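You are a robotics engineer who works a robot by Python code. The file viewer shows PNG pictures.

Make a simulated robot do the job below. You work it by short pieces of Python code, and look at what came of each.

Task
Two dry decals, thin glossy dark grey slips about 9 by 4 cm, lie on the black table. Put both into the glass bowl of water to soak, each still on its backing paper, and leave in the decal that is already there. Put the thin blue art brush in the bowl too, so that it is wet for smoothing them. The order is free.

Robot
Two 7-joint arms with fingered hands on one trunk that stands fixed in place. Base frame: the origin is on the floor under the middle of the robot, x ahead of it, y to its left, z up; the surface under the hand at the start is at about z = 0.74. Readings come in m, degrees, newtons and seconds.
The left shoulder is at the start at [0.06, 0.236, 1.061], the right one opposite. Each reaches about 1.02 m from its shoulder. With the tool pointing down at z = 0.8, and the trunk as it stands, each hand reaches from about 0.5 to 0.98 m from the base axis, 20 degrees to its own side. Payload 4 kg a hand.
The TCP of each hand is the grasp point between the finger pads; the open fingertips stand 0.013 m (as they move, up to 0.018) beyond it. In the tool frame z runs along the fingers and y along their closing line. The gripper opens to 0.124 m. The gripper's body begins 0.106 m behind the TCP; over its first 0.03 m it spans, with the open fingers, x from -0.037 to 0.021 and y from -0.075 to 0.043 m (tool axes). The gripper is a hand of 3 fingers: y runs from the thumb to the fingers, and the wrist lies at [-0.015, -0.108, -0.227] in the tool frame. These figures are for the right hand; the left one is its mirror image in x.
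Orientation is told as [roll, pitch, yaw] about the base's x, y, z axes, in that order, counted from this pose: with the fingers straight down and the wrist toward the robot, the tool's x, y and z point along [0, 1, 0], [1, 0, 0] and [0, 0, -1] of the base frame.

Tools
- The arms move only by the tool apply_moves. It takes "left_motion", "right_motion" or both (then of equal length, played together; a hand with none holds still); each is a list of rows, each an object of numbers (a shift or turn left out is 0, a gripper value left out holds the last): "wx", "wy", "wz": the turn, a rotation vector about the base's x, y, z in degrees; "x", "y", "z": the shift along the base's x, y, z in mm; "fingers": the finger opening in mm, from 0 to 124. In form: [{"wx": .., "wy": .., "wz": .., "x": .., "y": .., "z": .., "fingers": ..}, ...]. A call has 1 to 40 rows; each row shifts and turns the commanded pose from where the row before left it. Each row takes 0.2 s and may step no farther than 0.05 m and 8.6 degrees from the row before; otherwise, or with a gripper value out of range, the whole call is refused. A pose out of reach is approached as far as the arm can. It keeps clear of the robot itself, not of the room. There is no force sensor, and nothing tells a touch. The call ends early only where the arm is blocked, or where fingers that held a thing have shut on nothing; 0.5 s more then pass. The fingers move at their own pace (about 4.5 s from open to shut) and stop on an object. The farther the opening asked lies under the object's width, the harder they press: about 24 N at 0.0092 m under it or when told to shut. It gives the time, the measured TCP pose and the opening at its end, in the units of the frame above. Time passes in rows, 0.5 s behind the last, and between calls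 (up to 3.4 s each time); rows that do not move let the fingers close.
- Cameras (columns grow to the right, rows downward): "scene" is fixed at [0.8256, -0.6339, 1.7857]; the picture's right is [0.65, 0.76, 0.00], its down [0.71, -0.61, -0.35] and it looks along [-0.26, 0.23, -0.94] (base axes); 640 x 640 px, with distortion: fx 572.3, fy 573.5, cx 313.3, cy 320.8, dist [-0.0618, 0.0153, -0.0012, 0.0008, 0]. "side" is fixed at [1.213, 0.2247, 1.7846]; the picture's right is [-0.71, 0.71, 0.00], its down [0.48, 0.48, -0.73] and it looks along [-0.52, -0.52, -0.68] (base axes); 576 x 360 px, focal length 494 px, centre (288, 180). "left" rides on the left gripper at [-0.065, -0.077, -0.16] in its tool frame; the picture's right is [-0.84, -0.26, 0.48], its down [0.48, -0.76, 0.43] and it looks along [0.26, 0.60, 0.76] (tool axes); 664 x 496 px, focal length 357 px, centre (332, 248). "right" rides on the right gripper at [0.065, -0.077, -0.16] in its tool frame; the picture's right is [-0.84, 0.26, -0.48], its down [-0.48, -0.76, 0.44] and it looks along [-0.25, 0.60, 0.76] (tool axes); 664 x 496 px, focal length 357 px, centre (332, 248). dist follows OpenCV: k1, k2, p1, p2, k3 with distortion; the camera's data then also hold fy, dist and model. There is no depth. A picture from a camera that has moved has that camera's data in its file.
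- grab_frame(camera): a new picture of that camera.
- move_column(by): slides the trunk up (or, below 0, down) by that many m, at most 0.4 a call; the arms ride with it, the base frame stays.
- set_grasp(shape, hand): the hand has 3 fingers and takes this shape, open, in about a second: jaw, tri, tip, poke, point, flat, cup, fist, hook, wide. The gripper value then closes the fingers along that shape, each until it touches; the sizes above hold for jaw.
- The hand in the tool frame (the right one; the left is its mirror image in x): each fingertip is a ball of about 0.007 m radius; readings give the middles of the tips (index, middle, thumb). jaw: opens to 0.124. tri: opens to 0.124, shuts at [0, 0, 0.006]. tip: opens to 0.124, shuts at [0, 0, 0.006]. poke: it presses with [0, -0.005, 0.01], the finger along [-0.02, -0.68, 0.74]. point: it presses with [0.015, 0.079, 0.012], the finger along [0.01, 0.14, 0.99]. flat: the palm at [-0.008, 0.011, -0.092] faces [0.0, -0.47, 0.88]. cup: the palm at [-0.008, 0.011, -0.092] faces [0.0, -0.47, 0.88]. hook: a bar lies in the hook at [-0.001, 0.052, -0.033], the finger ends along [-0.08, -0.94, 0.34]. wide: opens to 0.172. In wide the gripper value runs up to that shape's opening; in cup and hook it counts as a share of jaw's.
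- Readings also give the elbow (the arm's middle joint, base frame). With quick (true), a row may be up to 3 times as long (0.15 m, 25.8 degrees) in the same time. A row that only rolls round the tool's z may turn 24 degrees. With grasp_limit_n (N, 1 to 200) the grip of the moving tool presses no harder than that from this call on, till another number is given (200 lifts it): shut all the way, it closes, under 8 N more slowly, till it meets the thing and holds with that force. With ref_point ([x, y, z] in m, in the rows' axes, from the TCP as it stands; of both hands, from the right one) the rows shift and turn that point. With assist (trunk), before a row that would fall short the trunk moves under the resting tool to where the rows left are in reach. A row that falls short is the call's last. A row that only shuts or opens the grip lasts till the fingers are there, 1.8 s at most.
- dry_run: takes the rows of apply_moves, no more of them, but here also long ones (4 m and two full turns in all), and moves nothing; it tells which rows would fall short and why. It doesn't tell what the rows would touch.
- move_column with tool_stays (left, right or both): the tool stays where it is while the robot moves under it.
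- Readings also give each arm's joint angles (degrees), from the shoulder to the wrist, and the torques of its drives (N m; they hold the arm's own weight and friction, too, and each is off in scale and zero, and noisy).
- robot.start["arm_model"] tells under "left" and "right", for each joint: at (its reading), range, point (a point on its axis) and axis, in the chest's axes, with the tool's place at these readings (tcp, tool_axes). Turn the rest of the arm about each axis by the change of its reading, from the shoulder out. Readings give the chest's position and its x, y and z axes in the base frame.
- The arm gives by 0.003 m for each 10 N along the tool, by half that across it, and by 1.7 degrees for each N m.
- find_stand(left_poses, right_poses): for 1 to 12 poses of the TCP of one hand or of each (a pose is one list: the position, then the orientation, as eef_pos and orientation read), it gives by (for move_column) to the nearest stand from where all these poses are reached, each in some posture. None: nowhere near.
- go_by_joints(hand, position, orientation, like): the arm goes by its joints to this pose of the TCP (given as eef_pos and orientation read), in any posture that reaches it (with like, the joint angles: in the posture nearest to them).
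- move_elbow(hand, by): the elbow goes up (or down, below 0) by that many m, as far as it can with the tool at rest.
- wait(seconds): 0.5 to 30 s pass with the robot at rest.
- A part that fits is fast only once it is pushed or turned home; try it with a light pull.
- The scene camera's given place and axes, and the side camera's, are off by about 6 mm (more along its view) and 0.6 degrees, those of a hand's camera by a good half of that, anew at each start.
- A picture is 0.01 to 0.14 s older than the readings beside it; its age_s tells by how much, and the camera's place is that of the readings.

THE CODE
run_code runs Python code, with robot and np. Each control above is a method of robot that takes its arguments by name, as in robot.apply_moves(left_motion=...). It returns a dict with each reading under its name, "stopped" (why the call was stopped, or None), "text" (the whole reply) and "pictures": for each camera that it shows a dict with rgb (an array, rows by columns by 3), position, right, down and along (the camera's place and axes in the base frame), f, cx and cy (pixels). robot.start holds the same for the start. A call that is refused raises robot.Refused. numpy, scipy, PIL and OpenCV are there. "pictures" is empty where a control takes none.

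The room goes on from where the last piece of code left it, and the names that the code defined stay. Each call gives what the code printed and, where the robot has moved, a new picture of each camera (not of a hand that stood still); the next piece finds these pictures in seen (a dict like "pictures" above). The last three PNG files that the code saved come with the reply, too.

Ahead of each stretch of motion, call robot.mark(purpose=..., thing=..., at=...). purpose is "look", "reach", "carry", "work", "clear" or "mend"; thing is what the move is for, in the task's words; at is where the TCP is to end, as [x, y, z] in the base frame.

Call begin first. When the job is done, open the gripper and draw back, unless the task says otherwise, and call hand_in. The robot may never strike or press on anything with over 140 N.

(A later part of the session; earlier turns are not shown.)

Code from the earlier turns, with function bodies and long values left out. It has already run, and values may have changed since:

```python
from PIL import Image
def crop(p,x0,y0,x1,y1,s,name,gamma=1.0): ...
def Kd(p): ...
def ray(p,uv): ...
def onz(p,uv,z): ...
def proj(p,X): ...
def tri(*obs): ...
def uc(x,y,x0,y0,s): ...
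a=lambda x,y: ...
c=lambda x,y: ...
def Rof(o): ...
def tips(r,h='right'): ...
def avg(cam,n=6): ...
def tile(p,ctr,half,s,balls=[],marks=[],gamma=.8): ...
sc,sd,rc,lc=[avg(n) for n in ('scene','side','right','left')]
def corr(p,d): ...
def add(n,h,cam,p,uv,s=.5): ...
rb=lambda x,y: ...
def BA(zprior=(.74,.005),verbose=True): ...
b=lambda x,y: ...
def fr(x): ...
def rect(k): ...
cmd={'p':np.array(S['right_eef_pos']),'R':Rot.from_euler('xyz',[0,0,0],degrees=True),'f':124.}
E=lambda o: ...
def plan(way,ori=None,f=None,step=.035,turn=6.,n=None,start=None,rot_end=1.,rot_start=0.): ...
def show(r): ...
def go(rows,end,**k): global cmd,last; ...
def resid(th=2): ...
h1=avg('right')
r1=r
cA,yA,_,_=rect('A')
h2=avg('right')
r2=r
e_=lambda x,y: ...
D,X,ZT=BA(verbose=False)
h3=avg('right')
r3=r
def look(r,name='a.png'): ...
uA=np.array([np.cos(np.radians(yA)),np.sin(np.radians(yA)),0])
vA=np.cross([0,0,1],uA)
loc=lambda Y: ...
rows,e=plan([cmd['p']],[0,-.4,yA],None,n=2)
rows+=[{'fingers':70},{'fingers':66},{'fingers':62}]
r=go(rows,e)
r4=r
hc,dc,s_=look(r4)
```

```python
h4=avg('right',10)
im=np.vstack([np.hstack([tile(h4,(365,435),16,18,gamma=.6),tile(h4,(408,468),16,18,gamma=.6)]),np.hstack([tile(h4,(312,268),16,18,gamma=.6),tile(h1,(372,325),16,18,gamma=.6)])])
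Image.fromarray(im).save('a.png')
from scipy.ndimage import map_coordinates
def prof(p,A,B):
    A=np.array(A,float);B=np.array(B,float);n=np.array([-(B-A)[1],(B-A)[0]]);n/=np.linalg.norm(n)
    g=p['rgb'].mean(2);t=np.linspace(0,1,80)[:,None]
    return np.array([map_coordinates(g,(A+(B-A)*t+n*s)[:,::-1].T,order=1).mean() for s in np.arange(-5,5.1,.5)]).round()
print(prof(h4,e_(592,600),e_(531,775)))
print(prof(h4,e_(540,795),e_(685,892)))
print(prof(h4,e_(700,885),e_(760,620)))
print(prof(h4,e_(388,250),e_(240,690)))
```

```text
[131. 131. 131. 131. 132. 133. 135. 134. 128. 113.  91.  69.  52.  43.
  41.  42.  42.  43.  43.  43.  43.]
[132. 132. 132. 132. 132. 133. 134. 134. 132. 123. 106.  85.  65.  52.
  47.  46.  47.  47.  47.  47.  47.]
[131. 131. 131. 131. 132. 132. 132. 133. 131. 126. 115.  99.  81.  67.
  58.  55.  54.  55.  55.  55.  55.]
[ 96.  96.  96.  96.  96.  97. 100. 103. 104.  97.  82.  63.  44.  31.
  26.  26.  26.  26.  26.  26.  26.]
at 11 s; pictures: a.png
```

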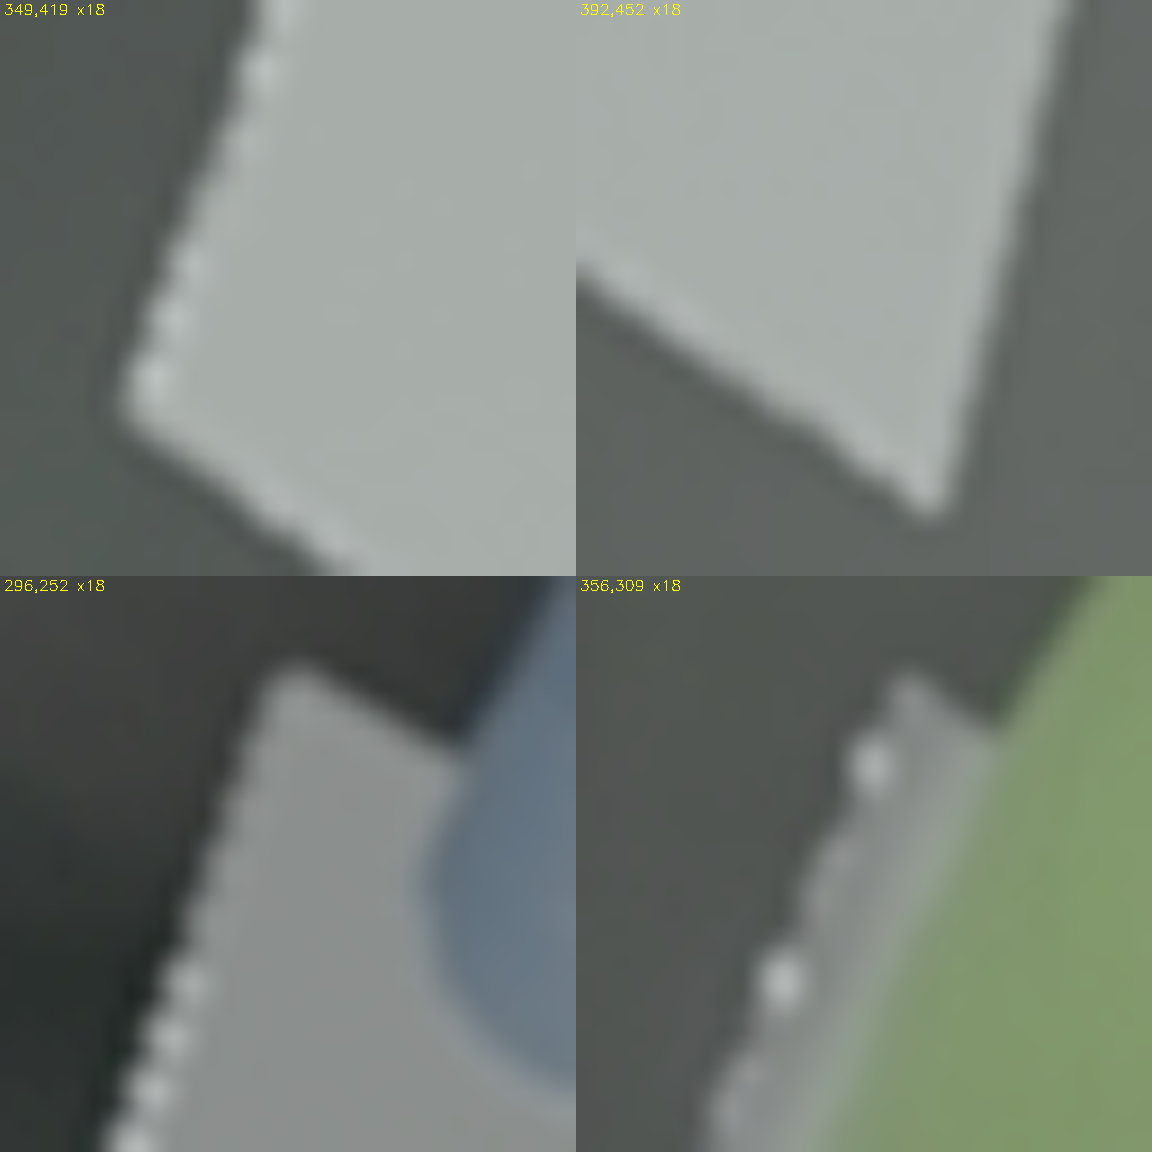

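```python
def quad(p,us,z=.741):
    Q=np.array([onz(p,u,z) for u in us]);d1_=(Q[0]+Q[1]-Q[2]-Q[3])/2
    return Q.mean(0),np.degrees(np.arctan2(d1_[1],d1_[0])),np.linalg.norm(d1_),np.linalg.norm(Q[0]+Q[3]-Q[1]-Q[2])/2
q=quad(hc,[e_(395,231),e_(553,312),e_(446,782),e_(236,704)]);print(q)
c1,y1=q[:2]
rows,e=plan([cmd['p']+[0,0,.016]],None,None,n=2)
rows2,e=plan([[c1[0],c1[1],.772]],[0,2,y1+90],42,start=e,turn=8.2)
print(robot.dry_run(right_motion=rows+rows2)['text'])
r3_,e3=plan([[c1[0],c1[1],.754],[.55,-.56,.754],[.53,-.35,.754],[.48,-.09,.754]],[0,2,45],start=e)
print(len(rows+rows2+r3_));print(robot.dry_run(right_motion=(rows+rows2+r3_)[:40]))
```

```text
(array([ 0.5124, -0.6549,  0.741 ]), np.float64(-37.46611610674866), np.float64(0.0900126083396037), np.float64(0.03762586930848138))
every row is in reach
right fingertips at the last pose, as now bent (base frame): [[0.528, -0.621, 0.766], [0.541, -0.632, 0.766], [0.487, -0.687, 0.767]]
40
{'stopped': None, 'text': 'every row is in reach\nright fingertips at the last pose, as now bent (base frame): [[0.5, -0.059, 0.748], [0.512, -0.071, 0.748], [0.451, -0.119, 0.749]]', 'every row is in reach': '', 'right fingertips at the last pose, as now bent (base frame)': [[0.5, -0.059, 0.748], [0.512, -0.071, 0.748], [0.451, -0.119, 0.749]], 'pictures': {}}
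at 11 s; pictures: scene, side
```

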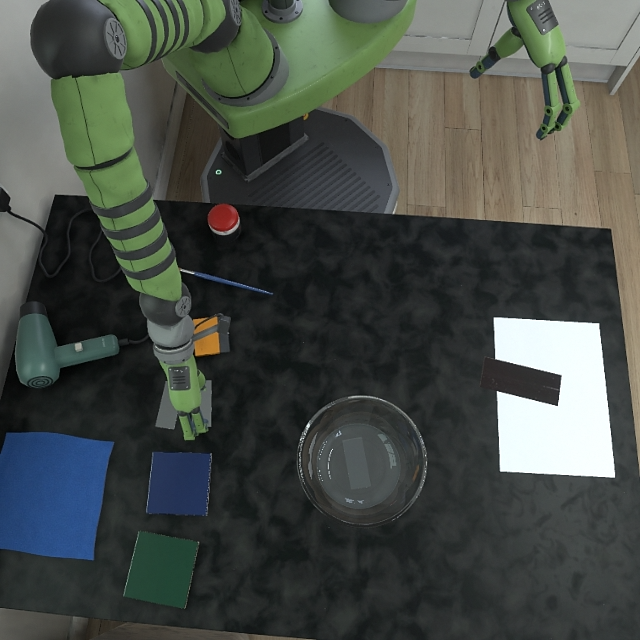

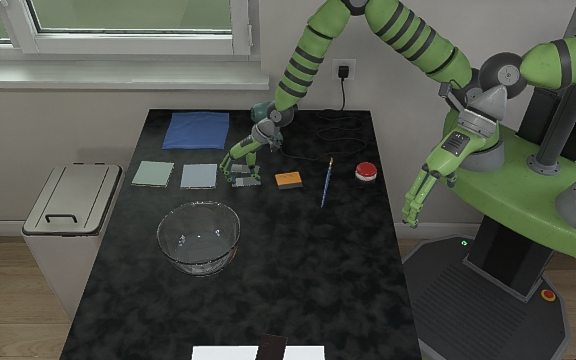

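```python
robot.mark(purpose='mend',thing='first dry decal',at=[float(c1[0]),float(c1[1]),.755])
rows,e=plan([cmd['p']+[0,0,.016]],None,None,n=2)
rows2,e=plan([[c1[0],c1[1],.766]],[0,3,y1+90],40,start=e,turn=8.2)
r=go(rows+rows2,e);r5=r
hc,dc,s_=look(r5)
crop(hc,180,180,480,496,3,'b.png',.8)
```

```text
stopped None t 14.5
  eef_pos [0.5117, -0.6574, 0.7656]
  orientation [-0.2, 3.1, 52.5]
  opening 0.0394
  fingertips [[0.0081, 0.0273, 0.0041], [-0.0092, 0.027, 0.0039], [0.0001, -0.0273, 0.0081]]
  joint angles [80.0, 53.2, 52.2, 77.7, -24.1, 55.2, -89.3]
  joint torques [-4.66, -25.2, 7.44, -3.77, 0.59, 0.16, -0.02]
  elbow [0.1451, -0.6143, 1.1537]
  cmd [ 0.5124 -0.6549  0.766 ] chest [0.0023, -0.0015, 1.0588]
[[ 0.5217 -0.631   0.76  ]
 [ 0.5353 -0.6418  0.7603]
 [ 0.4948 -0.6793  0.759 ]]
at 15 s; pictures: scene, right, side, a.png, b.png
```

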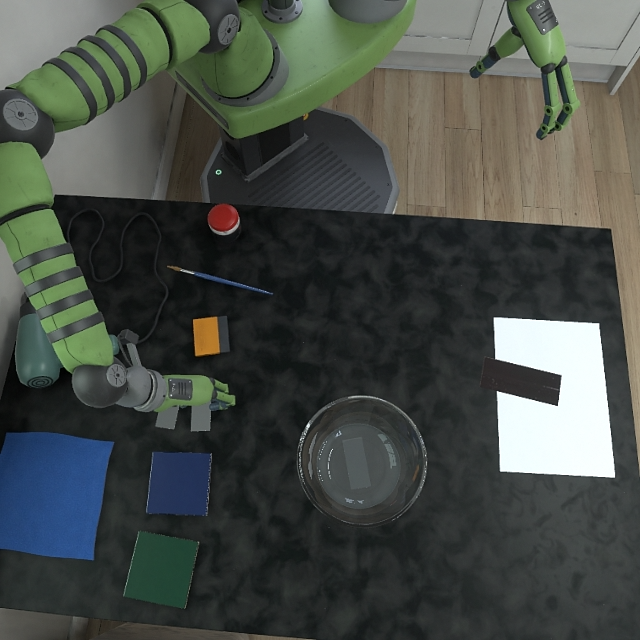

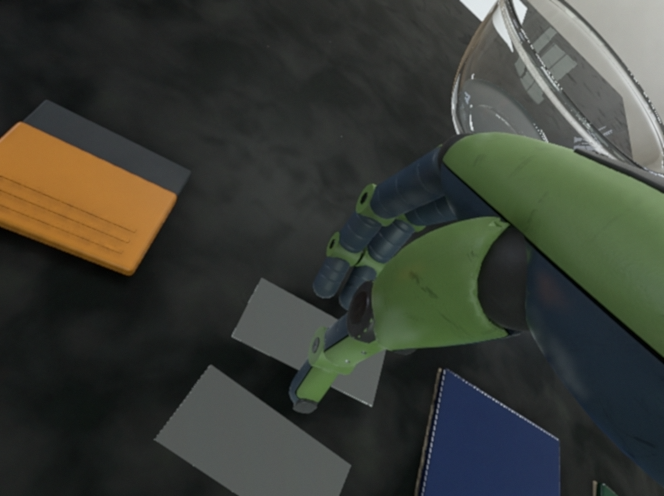

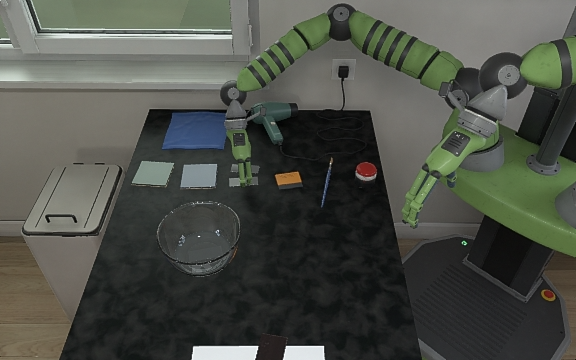

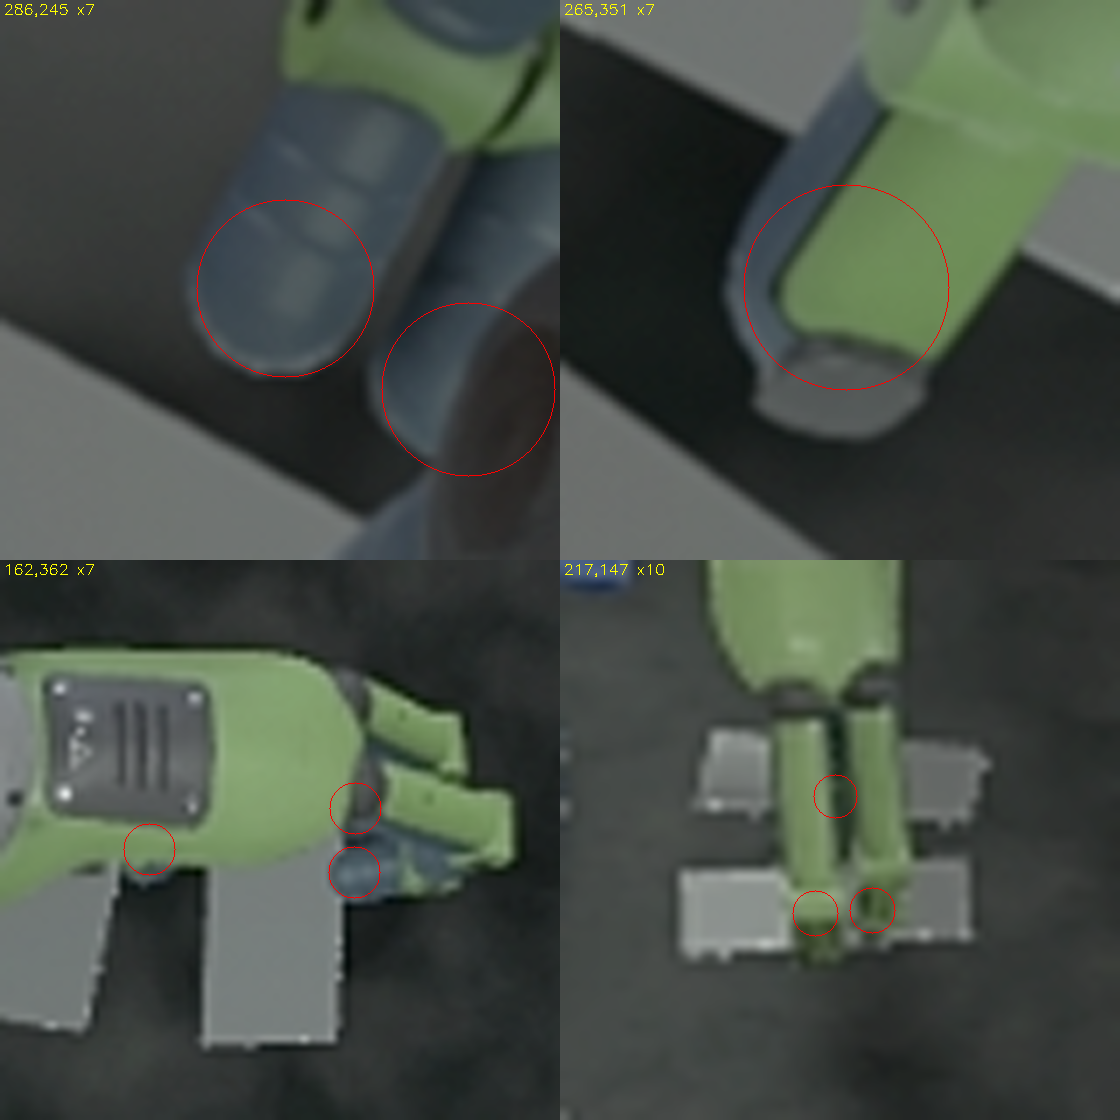

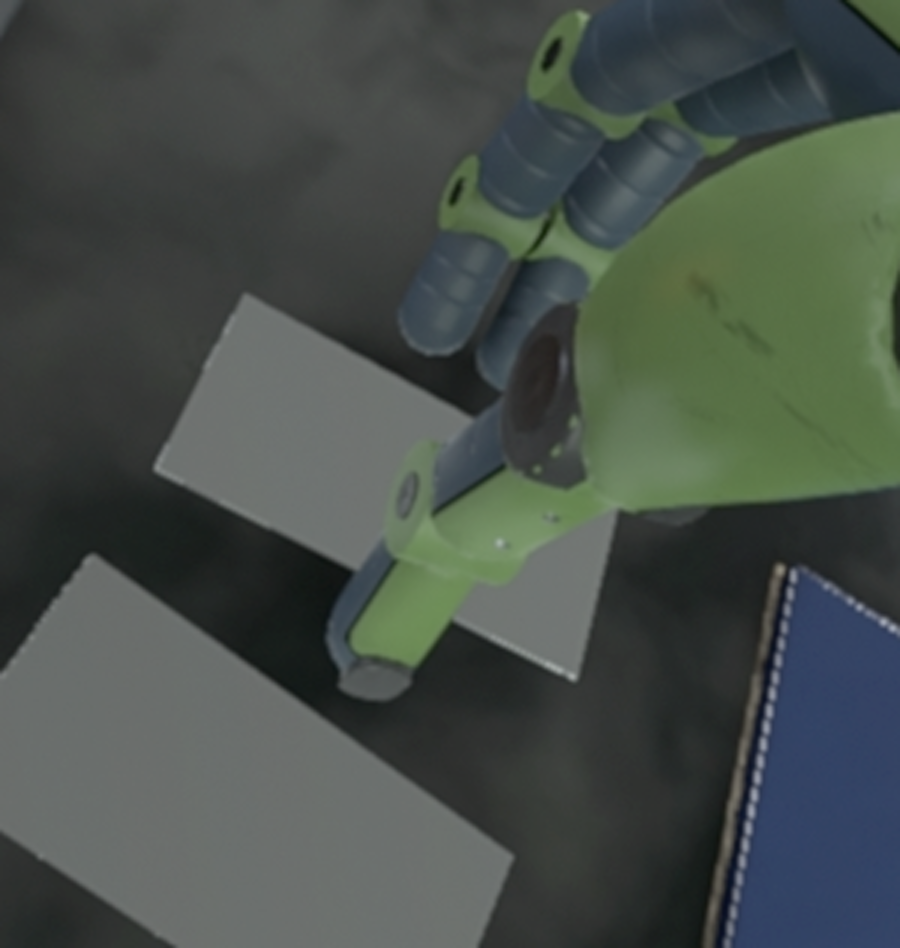

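```python
h5=avg('right')
def intool(r,p,uv,x):
    o,d=ray(corr(p,D['right']),uv);R=Rof(r['right_orientation']);o=R.T@(o-r['right_eef_pos']);d=R.T@d
    return ((o+d*(x-o[0])/d[0])*1000).round(1)
e1=lambda x,y:uc(x,y,100,150,3)
for r_,p,ip,mcp,dip,pip in [(r1,h1,e1(581,940),e1(748,752),e1(746,177),e1(835,73)),(r2,h2,e_(348,786),e_(507,601),e_(497,101),e_(582,8)),(r3,h3,e_(383,588),e_(520,447),e_(487,130),e_(579,12)),(r4,h4,e_(391,558),e_(526,427),e_(478,153),e_(572,16)),(r5,h5,e_(407,495),e_(535,382),e_(457,192),e_(551,55))]:
    print(r_['right_opening'],'thumb',r_['right_fingertips'][2],'IP',intool(r_,p,ip,.0095),'MCP',intool(r_,p,mcp,.013),'| index',r_['right_fingertips'][0],'DIP',intool(r_,p,dip,.016),'PIP',intool(r_,p,pip,.017))
# side view check at r4 using the known plane
hc5=corr(h5,D['right'])
for u in [(246,291),(153,468),(576,682),(92,552),(516,856)]: print(onz(hc5,e_(*u),.741))
print(X['B2'],X['B3'])
scc=corr(avg('scene'),D['scene']);sdc=corr(avg('side'),D['side'])
for u in [(54,195),(200,203),(300,208.6),(400,215),(611,229)]: print('edge',onz(scc,u,.74))
for u in [(371,110),(398,240),(424,358)]: print('edge side',onz(sdc,u,.74))
print('plug',tri((scc,(10,210)),(sdc,(343,82))))
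crop(sc,260,180,500,250,5,'a.png',.7)
crop(h5,240,180,420,430,5,'b.png',.7)
```

```text
0.1036 thumb [0.0002, -0.0599, 0.0044] IP [  9.5 -59.4 -26.9] MCP [ 13.  -43.5 -61.9] | index [0.008, 0.0592, 0.0049] DIP [ 16.   68.5 -14.9] PIP [ 17.   70.9 -45. ]
0.0935 thumb [0.0007, -0.0573, 0.0058] IP [  9.5 -53.2 -19.8] MCP [ 13. -37. -56.] | index [0.008, 0.0536, 0.0046] DIP [16.  69.2 -8.8] PIP [ 17.   69.4 -39.6]
0.0734 thumb [0.0001, -0.0441, 0.0047] IP [  9.5 -25.6 -12.6] MCP [ 13.  -16.1 -50.9] | index [0.0082, 0.0442, 0.0053] DIP [ 16.   61.2 -10.2] PIP [ 17.   68.7 -39.9]
0.0613 thumb [0.0001, -0.0391, 0.0057] IP [  9.5 -20.  -10.9] MCP [ 13.  -12.3 -50.5] | index [0.008, 0.0376, 0.0048] DIP [16.  58.  -8.3] PIP [ 17.   72.4 -36.5]
0.0394 thumb [0.0001, -0.0273, 0.0081] IP [  9.5 -12.1 -10.7] MCP [ 13.   -8.4 -50.7] | index [0.0081, 0.0273, 0.0041] DIP [16.  47.2 -5.5] PIP [ 17.   61.5 -33.5]
[ 0.4942 -0.6152  0.741 ]
[ 0.4708 -0.6435  0.741 ]
[ 0.5394 -0.6999  0.741 ]
[ 0.4588 -0.6544  0.741 ]
[ 0.5176 -0.7214  0.741 ]
[ 0.4593 -0.6558  0.7409] [ 0.5185 -0.7223  0.7412]
edge [-0.0675 -0.6276  0.74  ]
edge [ 0.1615 -0.3973  0.74  ]
edge [ 0.3126 -0.2443  0.74  ]
edge [ 0.4624 -0.0941  0.74  ]
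edge [0.7775 0.2241 0.74  ]
edge side [-0.071  -0.6205  0.74  ]
edge side [ 0.3688 -0.1803  0.74  ]
edge side [0.6102 0.0661 0.74  ]
plug (array([-0.0075, -0.7127,  0.8454]), [0.0, 0.0])
at 15 s; pictures: a.png, b.png
```

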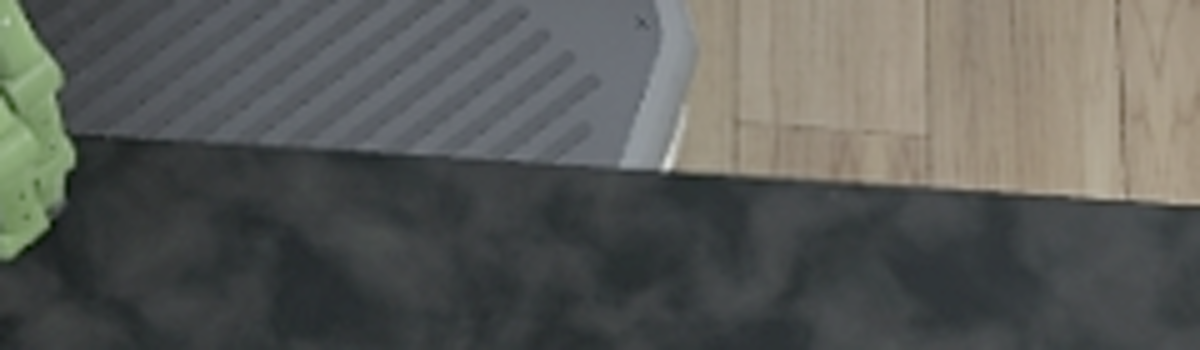

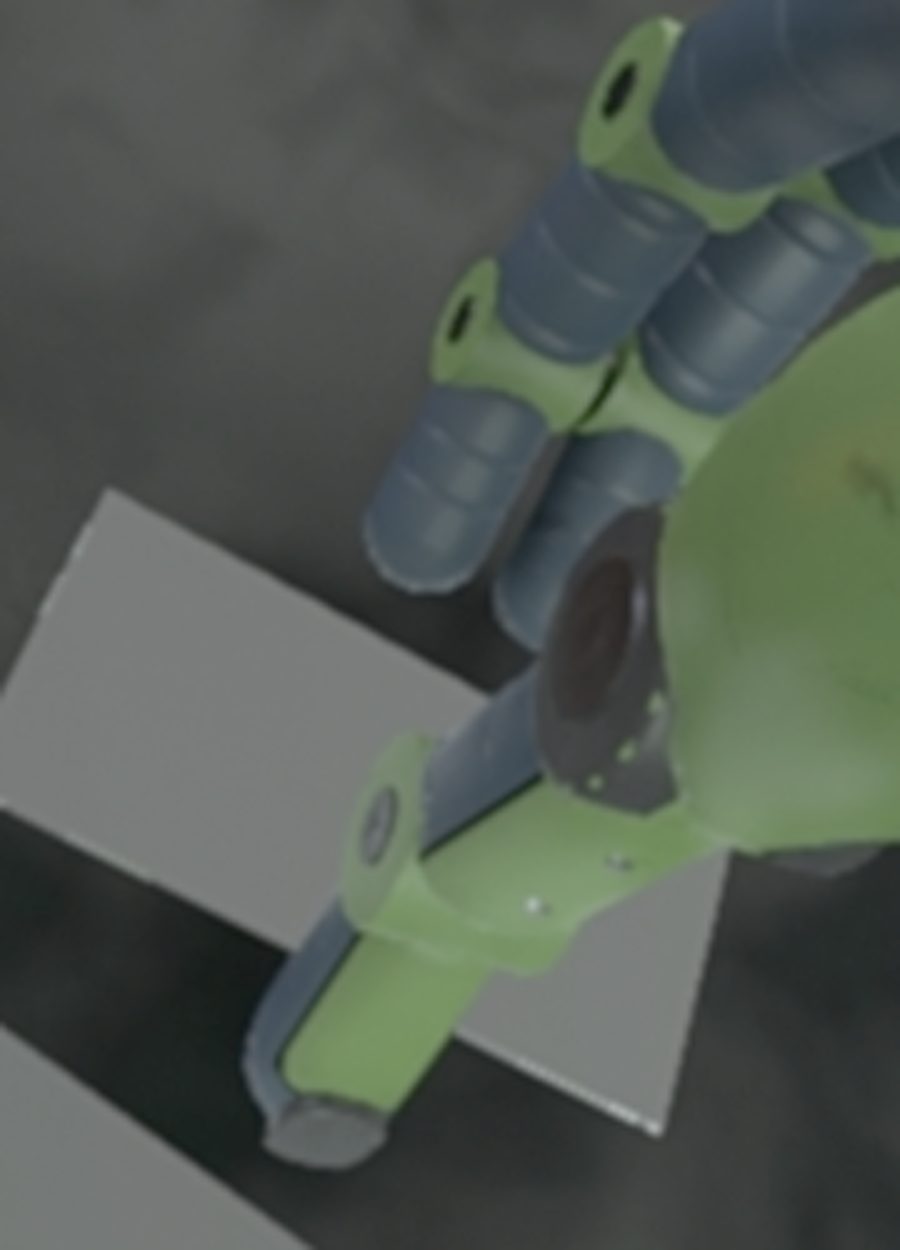

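```python
c1=np.array([.5168,-.6576,.741]);y1=50.6
v1=np.array([np.cos(np.radians(y1)),np.sin(np.radians(y1)),0])
off=cmd['p']-np.array(r5['right_eef_pos'])
t=c1+v1*.0012+off*.8;t[2]=.7518
rows,e=plan([[t[0],t[1],.758],t],[.2,5,y1],36,n=4,rot_end=.6)
rows+=[{'fingers':31},{'fingers':26}];e['f']=26
r=go(rows,e);r6=r
hc,dc,s_=look(r)
crop(hc,180,180,480,496,3,'b.png',.8)
```

```text
stopped stopped in row 6 (right hand): the held thing left the tool; the commanded pose is now the measured one t 17.1
  eef_pos [0.5166, -0.6575, 0.7545]
  orientation [0.1, 4.9, 50.7]
  opening 0.0294
  fingertips [[0.0085, 0.0188, 0.0047], [-0.0085, 0.0205, 0.0042], [0.0004, -0.0253, 0.0086]]
  joint angles [78.0, 53.4, 50.0, 77.3, -25.3, 53.3, -86.6]
  joint torques [-4.52, -23.08, 6.22, -2.62, 0.52, 0.05, 0.01]
  elbow [0.1591, -0.6123, 1.1528]
  cmd [ 0.5181 -0.6547  0.7518] chest [0.002, -0.0014, 1.0588]
[[ 0.5216 -0.6379  0.7482]
 [ 0.5359 -0.6474  0.7485]
 [ 0.4998 -0.6773  0.7481]]
at 17 s; pictures: scene, right, side, a.png, b.png
```

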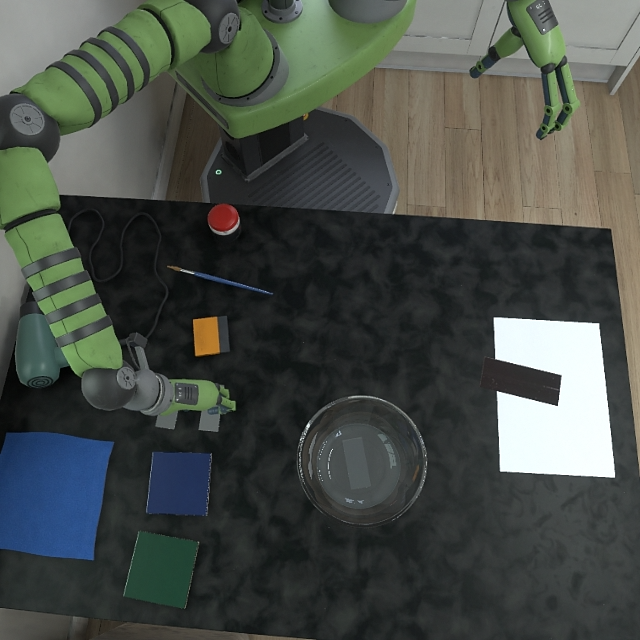

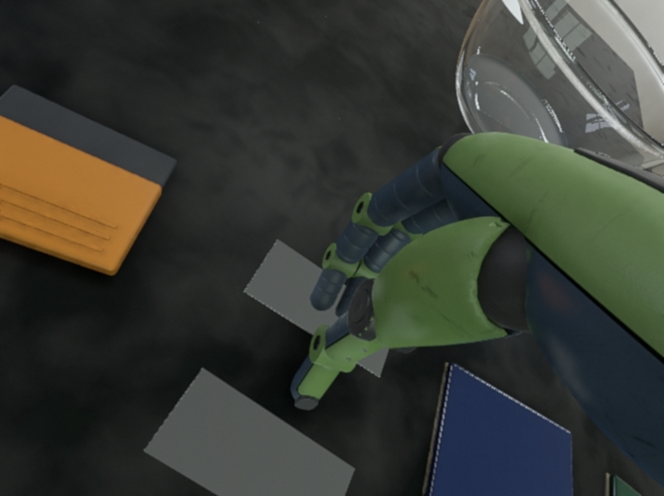

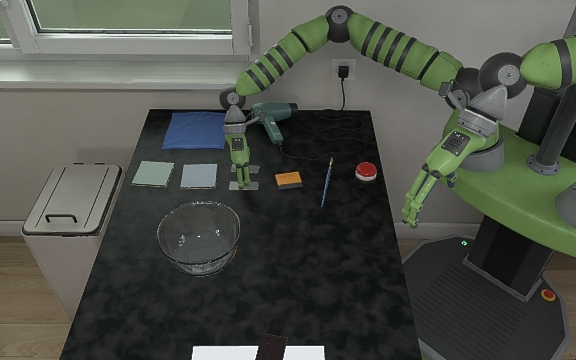

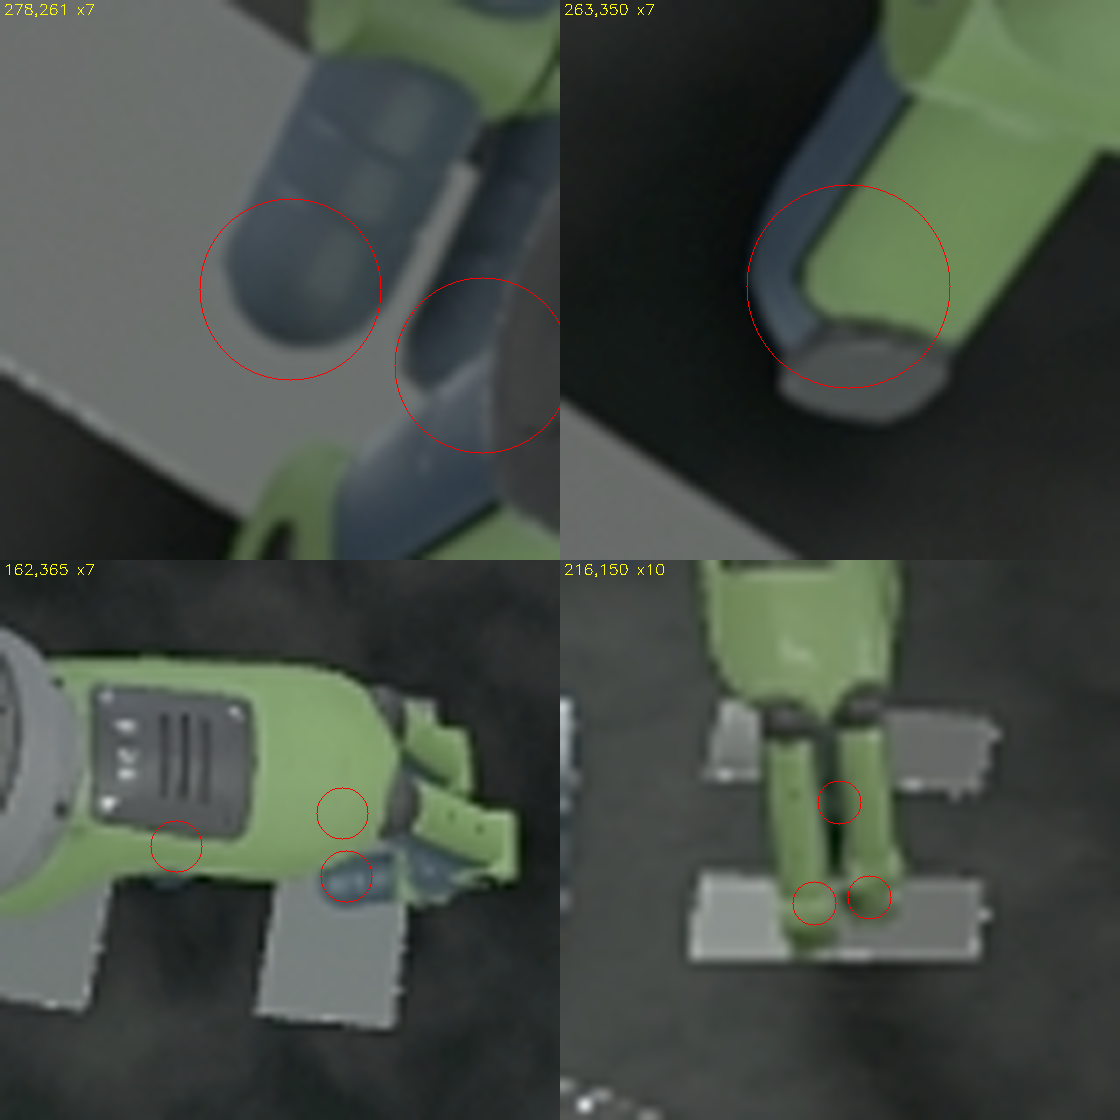

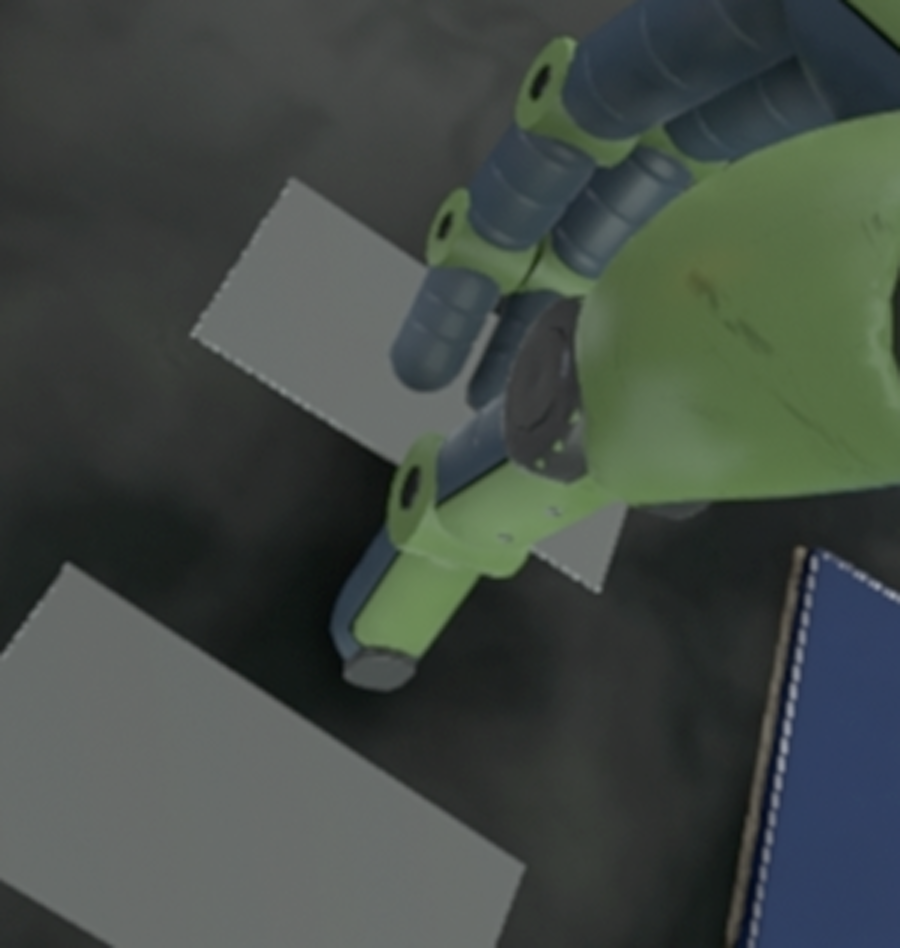

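```python
Q=np.array([onz(hc,e_(*u),.741) for u in [(292,177),(191,333),(600,594)]])
c1=(Q[0]+Q[2])/2;d=Q[2]-Q[1];y1=np.degrees(np.arctan2(d[1],d[0]))+90;print(c1,y1,np.linalg.norm(d),np.linalg.norm(Q[0]-Q[1]))
cmd={'p':np.array(r6['right_eef_pos']),'R':E(r6['right_orientation']),'f':26}
dirv=lambda y:np.array([np.cos(np.radians(y)),np.sin(np.radians(y)),0])
t=c1+dirv(y1)*.003+off*.5;t[2]=.7535
ra,e=plan([cmd['p']+[0,0,.007]],None,None,n=1)
rb_,e=plan([[t[0],t[1],.7615]],[0,7,y1],6,n=4,start=e)
rc_,e=plan([t],None,6,n=2,start=e)
rd,e2=plan([[.54,-.55,t[2]],[.535,-.037,t[2]]],start=e,step=.05)
re,e3=plan([[.51,-.015,.76],[.51,-.015,.735]],[0,-21,45],start=e2)
print(robot.dry_run(right_motion=ra+rb_+rc_+rd+re)['text'])
robot.mark(purpose='mend',thing='first dry decal',at=[float(x) for x in t])
r=go(ra+rb_+rc_,e);r7=r
hc,dc,s_=look(r)
crop(hc,180,180,480,496,3,'b.png',.8)
```

```text
[ 0.5299 -0.6413  0.741 ] 44.53034140362432 0.0898143133370379 0.03658264670418826
every row is in reach
right fingertips at the last pose, as now bent (base frame): [[0.519, 0.005, 0.736], [0.532, -0.006, 0.736], [0.496, -0.029, 0.717]]
stopped None t 19.2
  eef_pos [0.5336, -0.6363, 0.7543]
  orientation [-0.2, 7.3, 44.3]
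  opening 0.0056
  fingertips [[0.0072, 0.0094, 0.0045], [-0.0086, 0.0096, 0.0051], [-0.0006, -0.0102, 0.0073]]
  joint angles [74.8, 50.9, 46.6, 81.4, -26.0, 46.0, -77.5]
  joint torques [-4.36, -23.37, 5.75, -3.04, 0.27, 0.01, 0.04]
  elbow [0.1706, -0.602, 1.1715]
  cmd [ 0.5324 -0.638   0.7535] chest [0.0022, -0.0013, 1.0589]
[[ 0.5348 -0.625   0.7486]
 [ 0.546  -0.6363  0.7481]
 [ 0.5261 -0.6445  0.7484]]
at 19 s; pictures: scene, right, side, a.png, b.png
```

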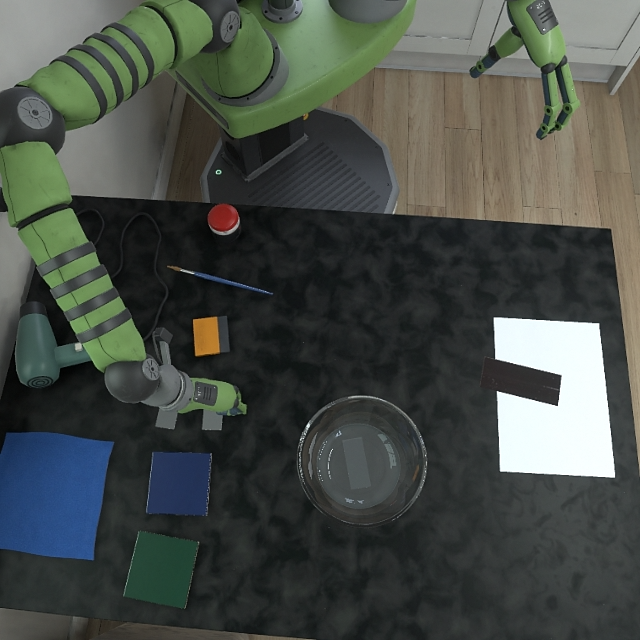

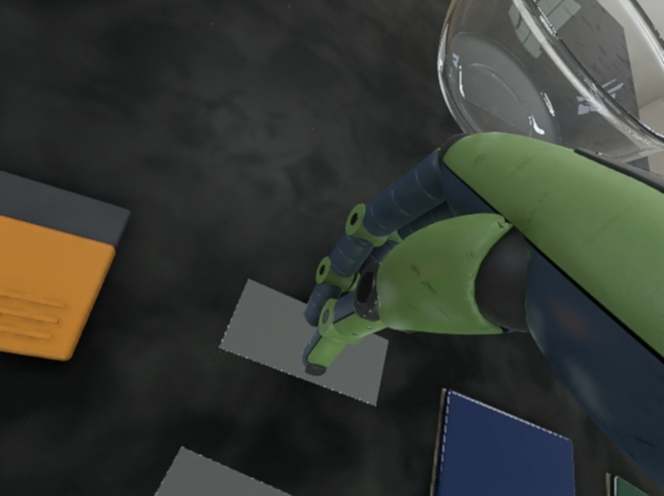

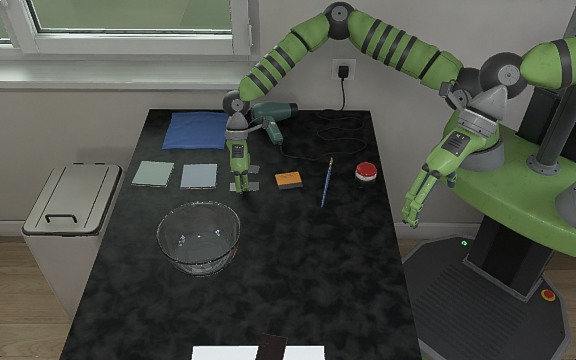

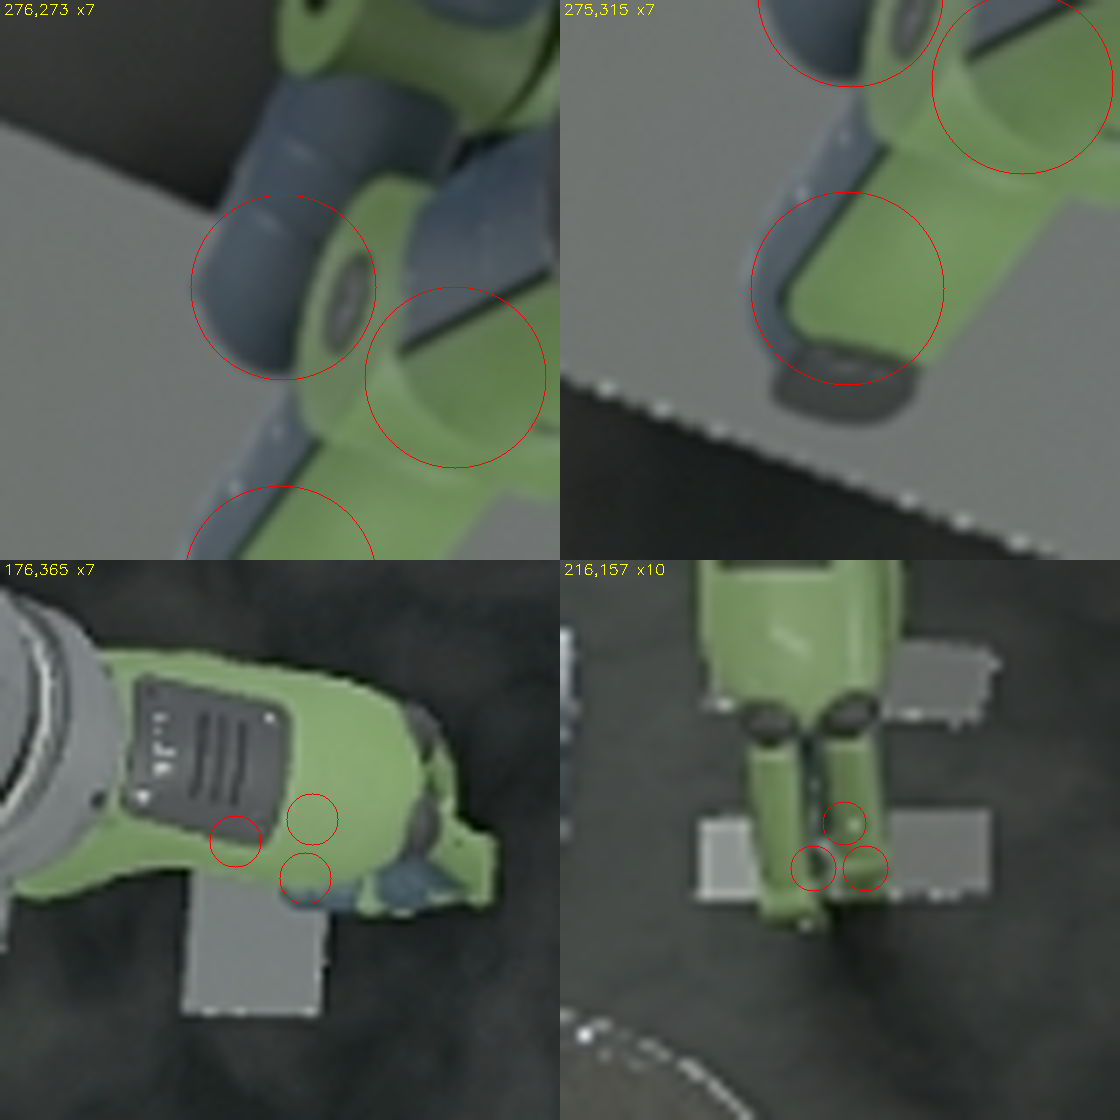

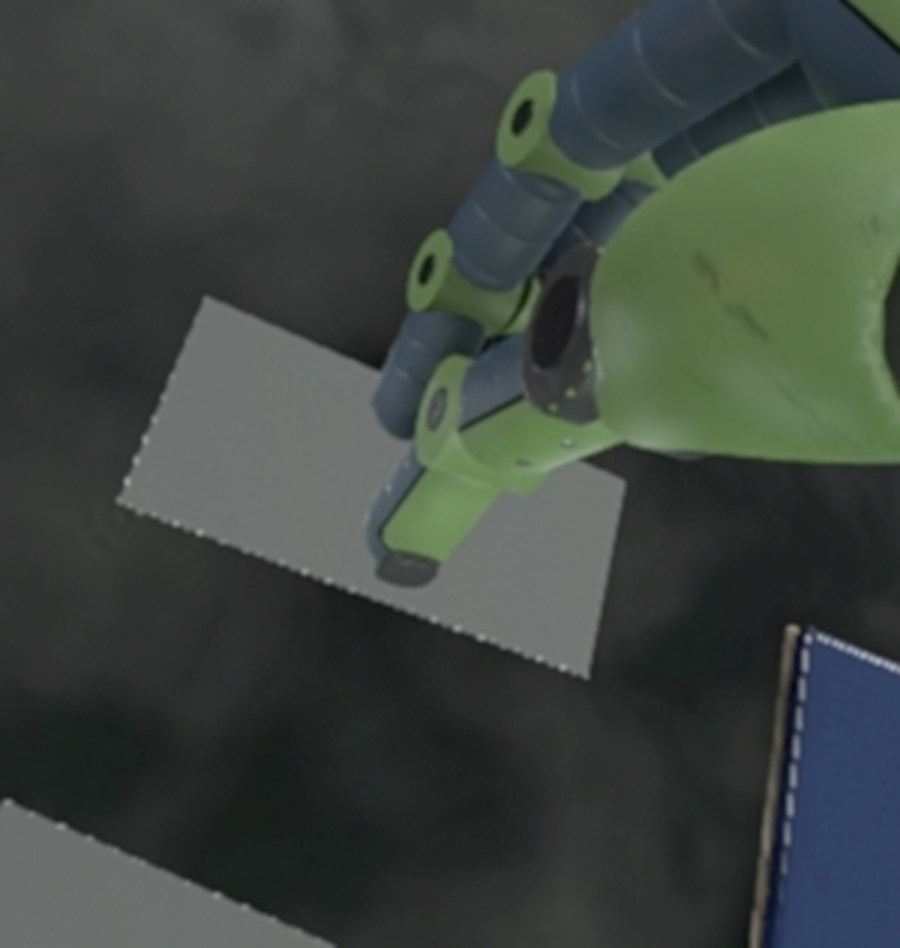

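```python
q=quad(hc,[e_(627,481),e_(589,680),e_(117,501),e_(205,294)]);print(q)
rel=q[0]-np.array(r7['right_eef_pos']);print(rel)
robot.mark(purpose='work',thing='first dry decal',at=[.535,-.037,.753])
r=go(*plan([[.5335,-.635,.7522],[.545,-.56,.7522],[.545,-.50,.7522]],[0,7,43.],step=.03));r8=r
hc,dc,s_=look(r)
crop(hc,180,180,480,496,3,'b.png',.8)
```

```text
(array([ 0.5308, -0.6388,  0.741 ]), np.float64(-42.06004605801314), np.float64(0.09024366701710666), np.float64(0.037113416405164586))
[-0.0028 -0.0025 -0.0133]
stopped None t 21.2
  eef_pos [0.5439, -0.5024, 0.7539]
  orientation [-0.5, 7.3, 42.8]
  opening 0.0061
  fingertips [[0.0075, 0.0088, 0.0052], [-0.0086, 0.0096, 0.0051], [0.0, -0.0104, 0.0054]]
  joint angles [66.6, 43.4, 40.7, 101.3, -27.7, 28.1, -62.7]
  joint torques [-4.51, -17.87, 4.99, -0.82, 0.43, 0.21, 0.06]
  elbow [0.2004, -0.5708, 1.2245]
  cmd [ 0.545  -0.5     0.7522] chest [0.002, -0.001, 1.0589]
[[ 0.5447 -0.4915  0.7476]
 [ 0.5563 -0.5027  0.7477]
 [ 0.5359 -0.5099  0.7499]]
at 21 s; pictures: scene, right, side, a.png, b.png
```

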